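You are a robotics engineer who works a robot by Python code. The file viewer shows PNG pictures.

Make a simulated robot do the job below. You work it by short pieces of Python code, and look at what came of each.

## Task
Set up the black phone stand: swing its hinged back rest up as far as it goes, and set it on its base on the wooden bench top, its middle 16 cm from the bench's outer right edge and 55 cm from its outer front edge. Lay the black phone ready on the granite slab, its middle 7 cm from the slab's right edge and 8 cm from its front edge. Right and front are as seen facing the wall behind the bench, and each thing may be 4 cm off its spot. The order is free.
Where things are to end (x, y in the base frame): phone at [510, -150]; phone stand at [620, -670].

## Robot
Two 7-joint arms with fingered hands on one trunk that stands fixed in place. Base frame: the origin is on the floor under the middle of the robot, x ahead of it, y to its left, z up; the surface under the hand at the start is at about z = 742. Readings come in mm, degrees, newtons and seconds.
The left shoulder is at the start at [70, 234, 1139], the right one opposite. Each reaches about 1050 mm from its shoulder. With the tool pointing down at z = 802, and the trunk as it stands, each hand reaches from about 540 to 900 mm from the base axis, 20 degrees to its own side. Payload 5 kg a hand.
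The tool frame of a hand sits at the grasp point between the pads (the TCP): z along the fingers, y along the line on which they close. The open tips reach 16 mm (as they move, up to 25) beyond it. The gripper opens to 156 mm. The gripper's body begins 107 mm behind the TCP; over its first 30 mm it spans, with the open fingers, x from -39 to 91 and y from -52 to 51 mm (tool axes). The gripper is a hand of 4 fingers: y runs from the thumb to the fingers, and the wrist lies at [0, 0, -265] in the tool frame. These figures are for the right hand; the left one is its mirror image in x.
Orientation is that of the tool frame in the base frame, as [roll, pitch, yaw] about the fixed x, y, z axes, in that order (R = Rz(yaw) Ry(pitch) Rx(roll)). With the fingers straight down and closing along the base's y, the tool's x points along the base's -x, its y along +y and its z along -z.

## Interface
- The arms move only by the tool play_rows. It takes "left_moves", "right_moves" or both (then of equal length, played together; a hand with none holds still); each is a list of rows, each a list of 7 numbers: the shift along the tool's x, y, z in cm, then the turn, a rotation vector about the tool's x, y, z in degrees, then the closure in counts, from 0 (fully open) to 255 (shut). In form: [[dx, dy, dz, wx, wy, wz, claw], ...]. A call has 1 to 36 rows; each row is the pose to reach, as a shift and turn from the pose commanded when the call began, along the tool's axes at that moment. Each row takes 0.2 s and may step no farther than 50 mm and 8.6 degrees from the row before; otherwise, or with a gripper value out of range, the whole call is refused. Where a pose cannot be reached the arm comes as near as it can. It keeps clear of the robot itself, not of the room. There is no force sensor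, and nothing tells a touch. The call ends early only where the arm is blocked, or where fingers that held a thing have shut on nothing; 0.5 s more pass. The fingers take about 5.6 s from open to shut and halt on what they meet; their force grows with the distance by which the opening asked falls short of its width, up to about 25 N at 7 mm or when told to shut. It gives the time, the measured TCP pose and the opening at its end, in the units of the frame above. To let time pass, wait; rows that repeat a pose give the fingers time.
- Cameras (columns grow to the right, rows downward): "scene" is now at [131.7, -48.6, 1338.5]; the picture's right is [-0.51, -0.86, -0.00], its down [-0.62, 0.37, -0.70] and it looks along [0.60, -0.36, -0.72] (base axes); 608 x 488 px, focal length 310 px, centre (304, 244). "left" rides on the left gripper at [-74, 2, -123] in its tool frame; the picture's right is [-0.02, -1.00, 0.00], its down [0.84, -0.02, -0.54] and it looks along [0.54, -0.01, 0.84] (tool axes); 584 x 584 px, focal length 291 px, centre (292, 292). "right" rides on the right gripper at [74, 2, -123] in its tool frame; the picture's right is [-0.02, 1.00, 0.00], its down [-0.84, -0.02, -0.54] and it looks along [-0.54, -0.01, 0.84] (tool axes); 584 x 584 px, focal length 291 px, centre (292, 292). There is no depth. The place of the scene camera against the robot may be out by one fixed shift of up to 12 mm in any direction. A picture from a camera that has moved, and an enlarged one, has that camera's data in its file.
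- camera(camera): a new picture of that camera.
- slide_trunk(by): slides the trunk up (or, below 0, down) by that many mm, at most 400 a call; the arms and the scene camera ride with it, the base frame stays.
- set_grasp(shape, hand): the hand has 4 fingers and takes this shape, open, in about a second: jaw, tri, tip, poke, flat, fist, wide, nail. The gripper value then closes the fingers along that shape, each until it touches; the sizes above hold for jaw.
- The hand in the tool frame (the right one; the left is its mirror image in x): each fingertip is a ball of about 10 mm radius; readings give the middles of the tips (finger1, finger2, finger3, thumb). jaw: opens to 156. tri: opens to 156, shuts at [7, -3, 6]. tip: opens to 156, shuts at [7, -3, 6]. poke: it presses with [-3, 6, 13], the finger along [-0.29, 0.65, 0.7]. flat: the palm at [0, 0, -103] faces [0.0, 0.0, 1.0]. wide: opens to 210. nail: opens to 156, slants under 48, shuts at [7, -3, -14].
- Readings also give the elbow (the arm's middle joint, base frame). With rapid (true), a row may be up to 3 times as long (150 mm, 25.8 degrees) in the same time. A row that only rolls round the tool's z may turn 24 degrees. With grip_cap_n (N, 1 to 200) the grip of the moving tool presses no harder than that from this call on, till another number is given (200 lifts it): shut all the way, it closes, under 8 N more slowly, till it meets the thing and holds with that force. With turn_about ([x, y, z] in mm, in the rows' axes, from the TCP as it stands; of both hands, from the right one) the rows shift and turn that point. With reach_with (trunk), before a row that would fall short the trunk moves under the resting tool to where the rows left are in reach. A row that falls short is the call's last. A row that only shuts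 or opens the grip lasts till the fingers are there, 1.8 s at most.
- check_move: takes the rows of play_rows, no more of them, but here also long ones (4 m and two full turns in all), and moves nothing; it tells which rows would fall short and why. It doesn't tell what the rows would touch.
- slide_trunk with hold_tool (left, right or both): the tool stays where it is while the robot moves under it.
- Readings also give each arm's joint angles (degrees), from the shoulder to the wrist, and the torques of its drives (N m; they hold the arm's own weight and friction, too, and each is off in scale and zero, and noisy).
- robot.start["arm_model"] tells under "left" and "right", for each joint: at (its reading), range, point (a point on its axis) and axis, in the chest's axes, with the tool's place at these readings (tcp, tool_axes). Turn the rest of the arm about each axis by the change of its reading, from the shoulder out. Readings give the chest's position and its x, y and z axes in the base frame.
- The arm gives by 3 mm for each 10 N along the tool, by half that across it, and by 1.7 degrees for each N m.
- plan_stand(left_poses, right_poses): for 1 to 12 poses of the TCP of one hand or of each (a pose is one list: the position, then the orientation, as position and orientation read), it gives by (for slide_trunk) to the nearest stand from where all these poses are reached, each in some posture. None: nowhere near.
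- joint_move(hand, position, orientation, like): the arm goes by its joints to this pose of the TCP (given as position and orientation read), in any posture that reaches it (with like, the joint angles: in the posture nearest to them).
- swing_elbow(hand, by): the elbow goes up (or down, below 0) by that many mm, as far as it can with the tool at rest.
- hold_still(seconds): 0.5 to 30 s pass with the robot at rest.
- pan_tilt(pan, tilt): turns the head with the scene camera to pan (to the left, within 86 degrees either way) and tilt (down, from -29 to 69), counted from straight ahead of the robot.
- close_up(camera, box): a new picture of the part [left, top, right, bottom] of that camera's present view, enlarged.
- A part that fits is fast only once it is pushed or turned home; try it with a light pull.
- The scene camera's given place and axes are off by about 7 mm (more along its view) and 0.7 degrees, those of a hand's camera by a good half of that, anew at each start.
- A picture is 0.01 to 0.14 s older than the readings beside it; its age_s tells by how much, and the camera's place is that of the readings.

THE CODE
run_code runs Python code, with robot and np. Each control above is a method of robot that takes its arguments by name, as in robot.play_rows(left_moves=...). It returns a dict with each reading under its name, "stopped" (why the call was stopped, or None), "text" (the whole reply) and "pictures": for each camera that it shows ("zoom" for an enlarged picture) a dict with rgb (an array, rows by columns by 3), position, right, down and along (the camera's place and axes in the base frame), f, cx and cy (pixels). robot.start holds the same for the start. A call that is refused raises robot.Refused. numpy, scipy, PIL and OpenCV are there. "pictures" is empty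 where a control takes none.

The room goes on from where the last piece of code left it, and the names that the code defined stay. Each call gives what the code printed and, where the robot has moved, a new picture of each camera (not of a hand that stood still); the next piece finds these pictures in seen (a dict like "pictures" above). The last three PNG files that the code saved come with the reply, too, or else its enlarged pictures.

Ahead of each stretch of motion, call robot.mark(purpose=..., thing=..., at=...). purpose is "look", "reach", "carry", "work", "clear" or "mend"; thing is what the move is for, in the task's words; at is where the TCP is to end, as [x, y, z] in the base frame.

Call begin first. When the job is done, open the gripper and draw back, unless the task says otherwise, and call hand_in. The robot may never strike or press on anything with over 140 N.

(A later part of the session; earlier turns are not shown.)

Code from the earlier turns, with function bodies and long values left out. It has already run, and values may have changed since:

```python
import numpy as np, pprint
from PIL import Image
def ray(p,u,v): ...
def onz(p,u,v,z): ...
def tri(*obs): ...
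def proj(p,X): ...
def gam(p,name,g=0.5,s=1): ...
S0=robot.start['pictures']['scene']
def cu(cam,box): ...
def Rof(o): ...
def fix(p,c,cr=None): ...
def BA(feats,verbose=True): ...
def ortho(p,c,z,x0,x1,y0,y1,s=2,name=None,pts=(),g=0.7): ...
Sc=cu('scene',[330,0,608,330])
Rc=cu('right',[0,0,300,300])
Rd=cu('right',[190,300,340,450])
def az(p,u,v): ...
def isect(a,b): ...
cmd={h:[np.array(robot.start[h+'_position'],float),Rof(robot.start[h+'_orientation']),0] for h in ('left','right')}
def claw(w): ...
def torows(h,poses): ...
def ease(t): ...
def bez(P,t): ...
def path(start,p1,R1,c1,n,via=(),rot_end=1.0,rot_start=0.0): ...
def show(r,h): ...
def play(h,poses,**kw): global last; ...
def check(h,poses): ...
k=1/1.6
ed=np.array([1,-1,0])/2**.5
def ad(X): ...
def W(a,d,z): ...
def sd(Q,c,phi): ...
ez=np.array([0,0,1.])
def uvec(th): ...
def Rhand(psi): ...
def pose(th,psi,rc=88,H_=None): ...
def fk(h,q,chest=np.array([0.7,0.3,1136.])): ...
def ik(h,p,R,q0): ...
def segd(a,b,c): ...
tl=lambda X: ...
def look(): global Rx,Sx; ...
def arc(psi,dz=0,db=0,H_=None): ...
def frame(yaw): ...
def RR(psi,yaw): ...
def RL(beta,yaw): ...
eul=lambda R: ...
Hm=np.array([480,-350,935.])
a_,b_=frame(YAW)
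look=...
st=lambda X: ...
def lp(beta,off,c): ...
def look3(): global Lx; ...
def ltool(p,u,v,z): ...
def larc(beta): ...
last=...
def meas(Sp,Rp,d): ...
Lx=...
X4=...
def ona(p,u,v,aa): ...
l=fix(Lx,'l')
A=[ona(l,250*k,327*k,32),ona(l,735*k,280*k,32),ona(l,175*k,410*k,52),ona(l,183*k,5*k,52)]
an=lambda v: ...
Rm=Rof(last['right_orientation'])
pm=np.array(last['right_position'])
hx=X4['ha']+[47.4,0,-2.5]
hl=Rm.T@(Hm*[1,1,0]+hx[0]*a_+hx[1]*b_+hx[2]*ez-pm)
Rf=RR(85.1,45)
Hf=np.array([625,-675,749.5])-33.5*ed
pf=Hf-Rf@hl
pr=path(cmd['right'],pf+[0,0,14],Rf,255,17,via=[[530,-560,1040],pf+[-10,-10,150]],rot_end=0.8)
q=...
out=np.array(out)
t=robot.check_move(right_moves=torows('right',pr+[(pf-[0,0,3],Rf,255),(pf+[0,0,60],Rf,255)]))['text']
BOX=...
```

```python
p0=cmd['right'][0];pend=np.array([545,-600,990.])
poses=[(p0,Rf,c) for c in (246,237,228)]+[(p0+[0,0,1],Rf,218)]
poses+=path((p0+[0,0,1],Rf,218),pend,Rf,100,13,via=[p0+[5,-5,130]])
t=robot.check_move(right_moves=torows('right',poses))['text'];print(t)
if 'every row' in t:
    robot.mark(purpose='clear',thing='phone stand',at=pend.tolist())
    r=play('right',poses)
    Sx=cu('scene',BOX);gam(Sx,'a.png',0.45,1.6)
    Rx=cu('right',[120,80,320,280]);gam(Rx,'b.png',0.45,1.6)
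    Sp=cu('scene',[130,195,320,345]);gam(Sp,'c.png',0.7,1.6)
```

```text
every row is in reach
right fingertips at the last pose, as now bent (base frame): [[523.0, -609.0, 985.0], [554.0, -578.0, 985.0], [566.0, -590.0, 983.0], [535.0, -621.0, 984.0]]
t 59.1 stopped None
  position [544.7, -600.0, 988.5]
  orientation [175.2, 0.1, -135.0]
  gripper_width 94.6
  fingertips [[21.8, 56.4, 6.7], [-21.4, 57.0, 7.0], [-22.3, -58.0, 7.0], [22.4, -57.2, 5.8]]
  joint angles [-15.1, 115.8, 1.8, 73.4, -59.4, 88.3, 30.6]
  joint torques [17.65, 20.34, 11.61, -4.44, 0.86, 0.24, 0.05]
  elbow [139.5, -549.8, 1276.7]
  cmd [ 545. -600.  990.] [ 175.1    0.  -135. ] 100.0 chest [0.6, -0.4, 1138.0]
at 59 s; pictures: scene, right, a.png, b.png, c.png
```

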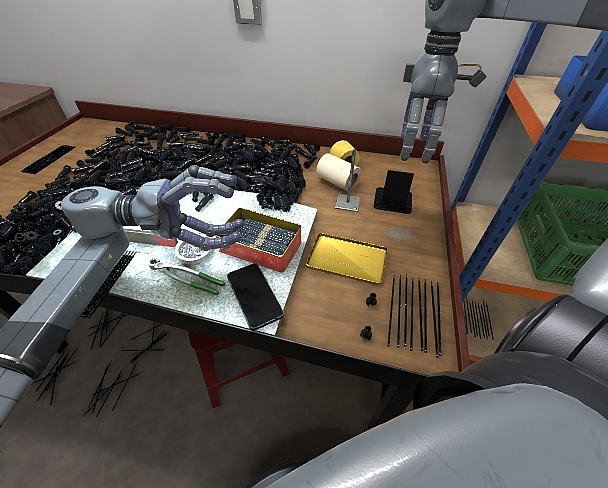

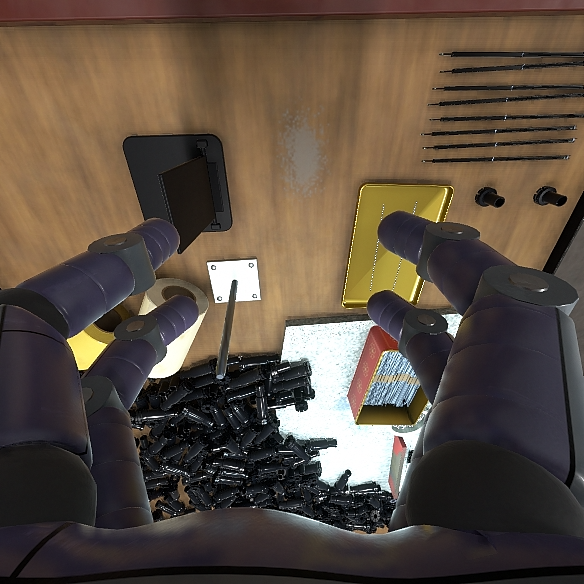

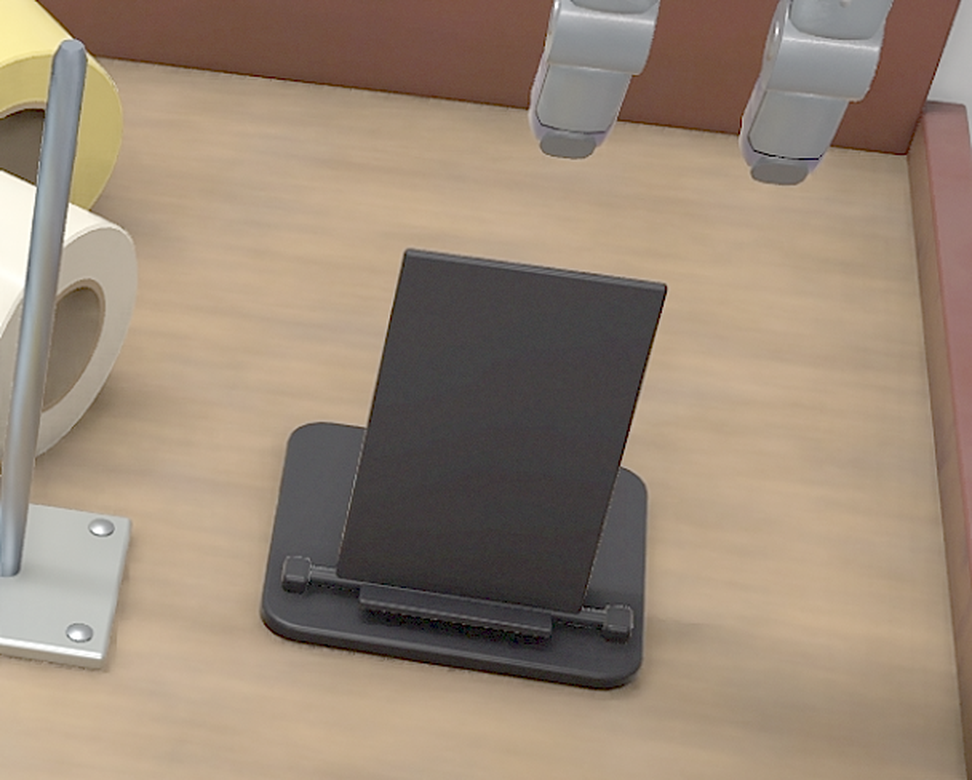

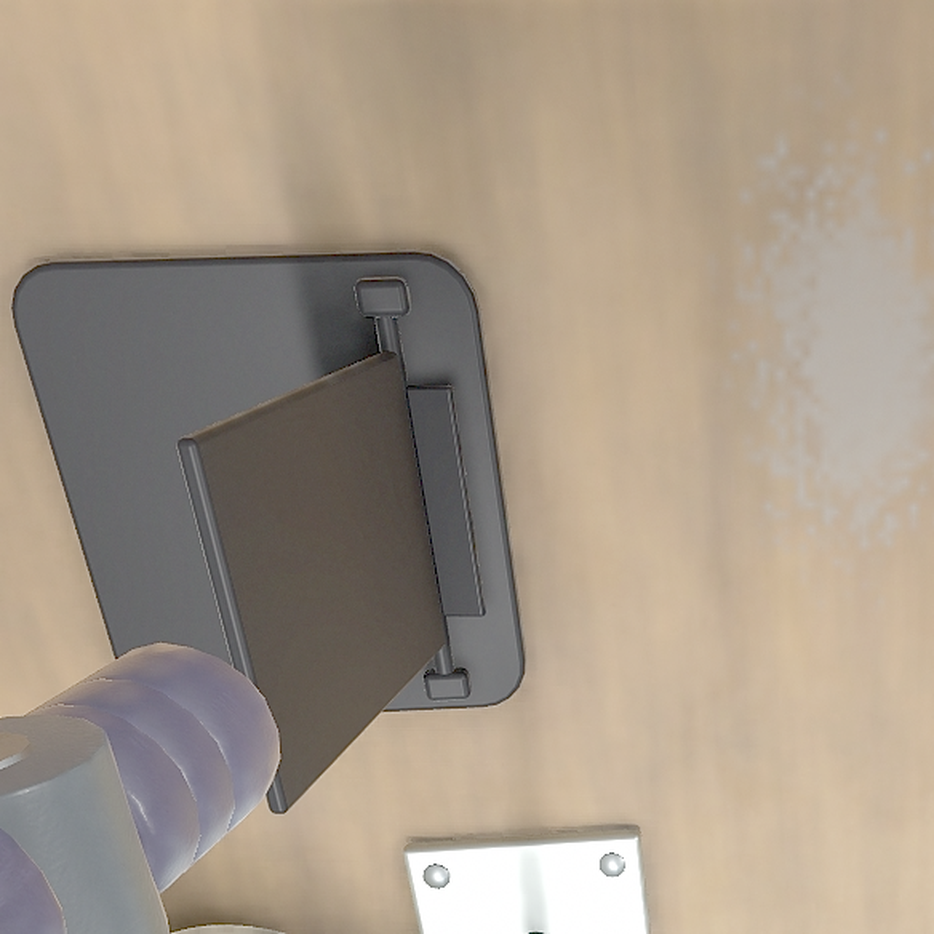

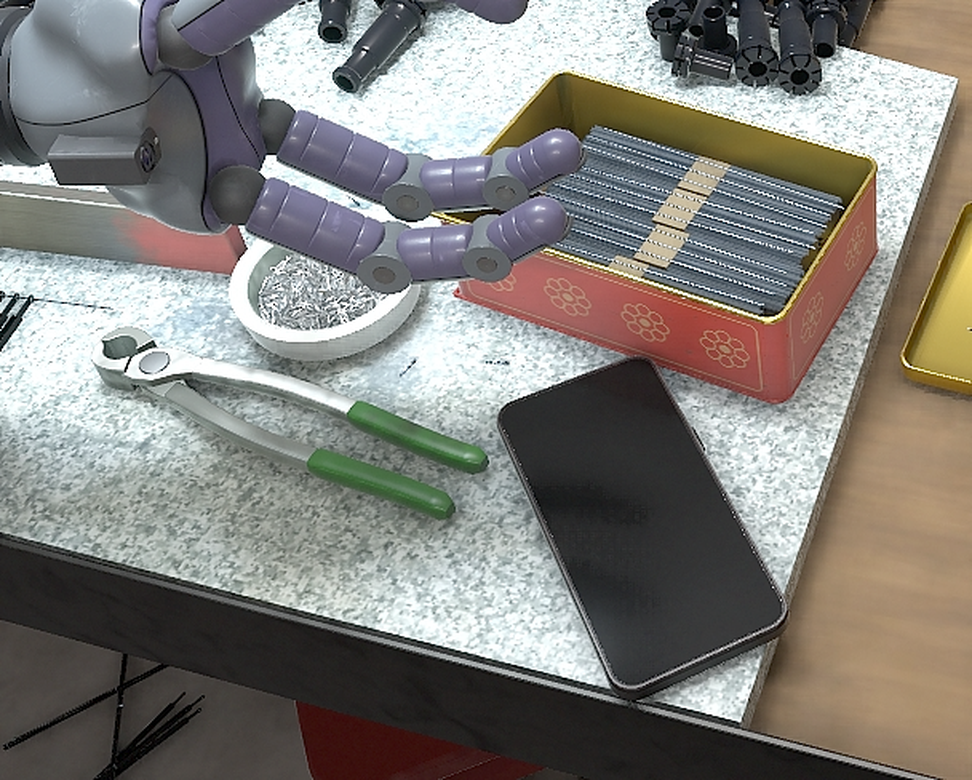

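```python
s=fix(Sx,'s');r_=fix(Rx,'r');F={}
for n,a,b in [('ta',(665,290),(193,443)),('tb',(405,255),(285,810)),('ha',(619,613),(383,298)),('hb',(298,563),(447,686)),('ba',(581,610),(393,356)),('bb',(338,574),(445,645))]:
    F[n],e=tri((s,a[0]*k,a[1]*k),(r_,b[0]*k,b[1]*k));print(n,F[n],e)
v=(F['ta']+F['tb']-F['ba']-F['bb'])/2;print('angle',np.degrees(np.arctan2(v[2],v@ed)))
c=(F['ha']+F['hb'])/2+33.5*ed;print('stand middle',c,ad(c))
s0=fix(seen['scene'],'s')
A,B=onz(fix(Sp,'s'),0,543*k,758),onz(fix(Sp,'s'),960*k,772*k,758);d=(B-A)/np.linalg.norm(B-A);print('from front',np.cross(d,c-A)[2])
A,B=onz(fix(Rc,'r'),565,0,765),onz(fix(Rc,'r'),200,535,765);d=(B-A)/np.linalg.norm(B-A);print('from right',np.cross(d,c-A)[2])
pc=np.mean([onz(fix(Sp,'s'),u*k,v*k,768) for u,v in [(499,411),(645,358),(786,618),(625,690)]],0);print('phone',pc,ad(pc))
Image.fromarray(np.hstack([S0['rgb'],seen['scene']['rgb']])).save('a.png')
```

```text
ta [ 588.1 -686.2  850.7] [0.8, 0.8]
tb [ 638.6 -636.4  850.5] [0.7, 0.7]
ha [ 566.5 -681.8  751.9] [0.1, 0.1]
hb [ 634.  -616.2  751.4] [0.1, 0.1]
ba [ 574.6 -673.5  751.3] [1.0, 1.0]
bb [ 624.6 -623.3  751. ] [0.6, 0.6]
angle 79.28136308599544
stand middle [ 623.9 -672.7  751.7] [-213.6  525.5  751.7]
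from front 525.557983029168
from right 162.34257207497734
phone [ 509.8 -154.8  768. ] [ 71.8  78.7 768. ]
at 59 s; pictures: a.png
```

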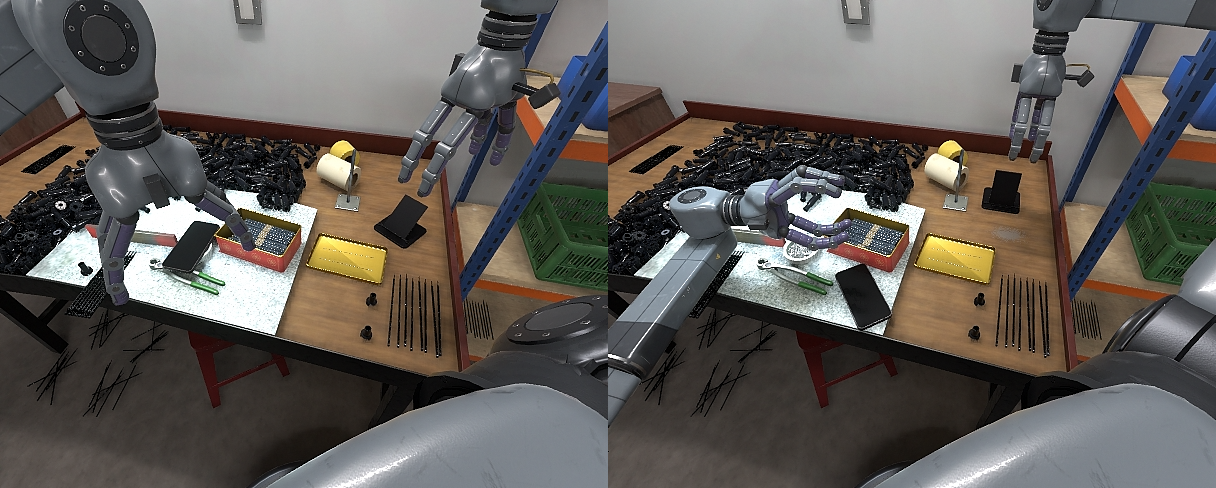

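Request:
hand_in()

```text
Handed in.
```

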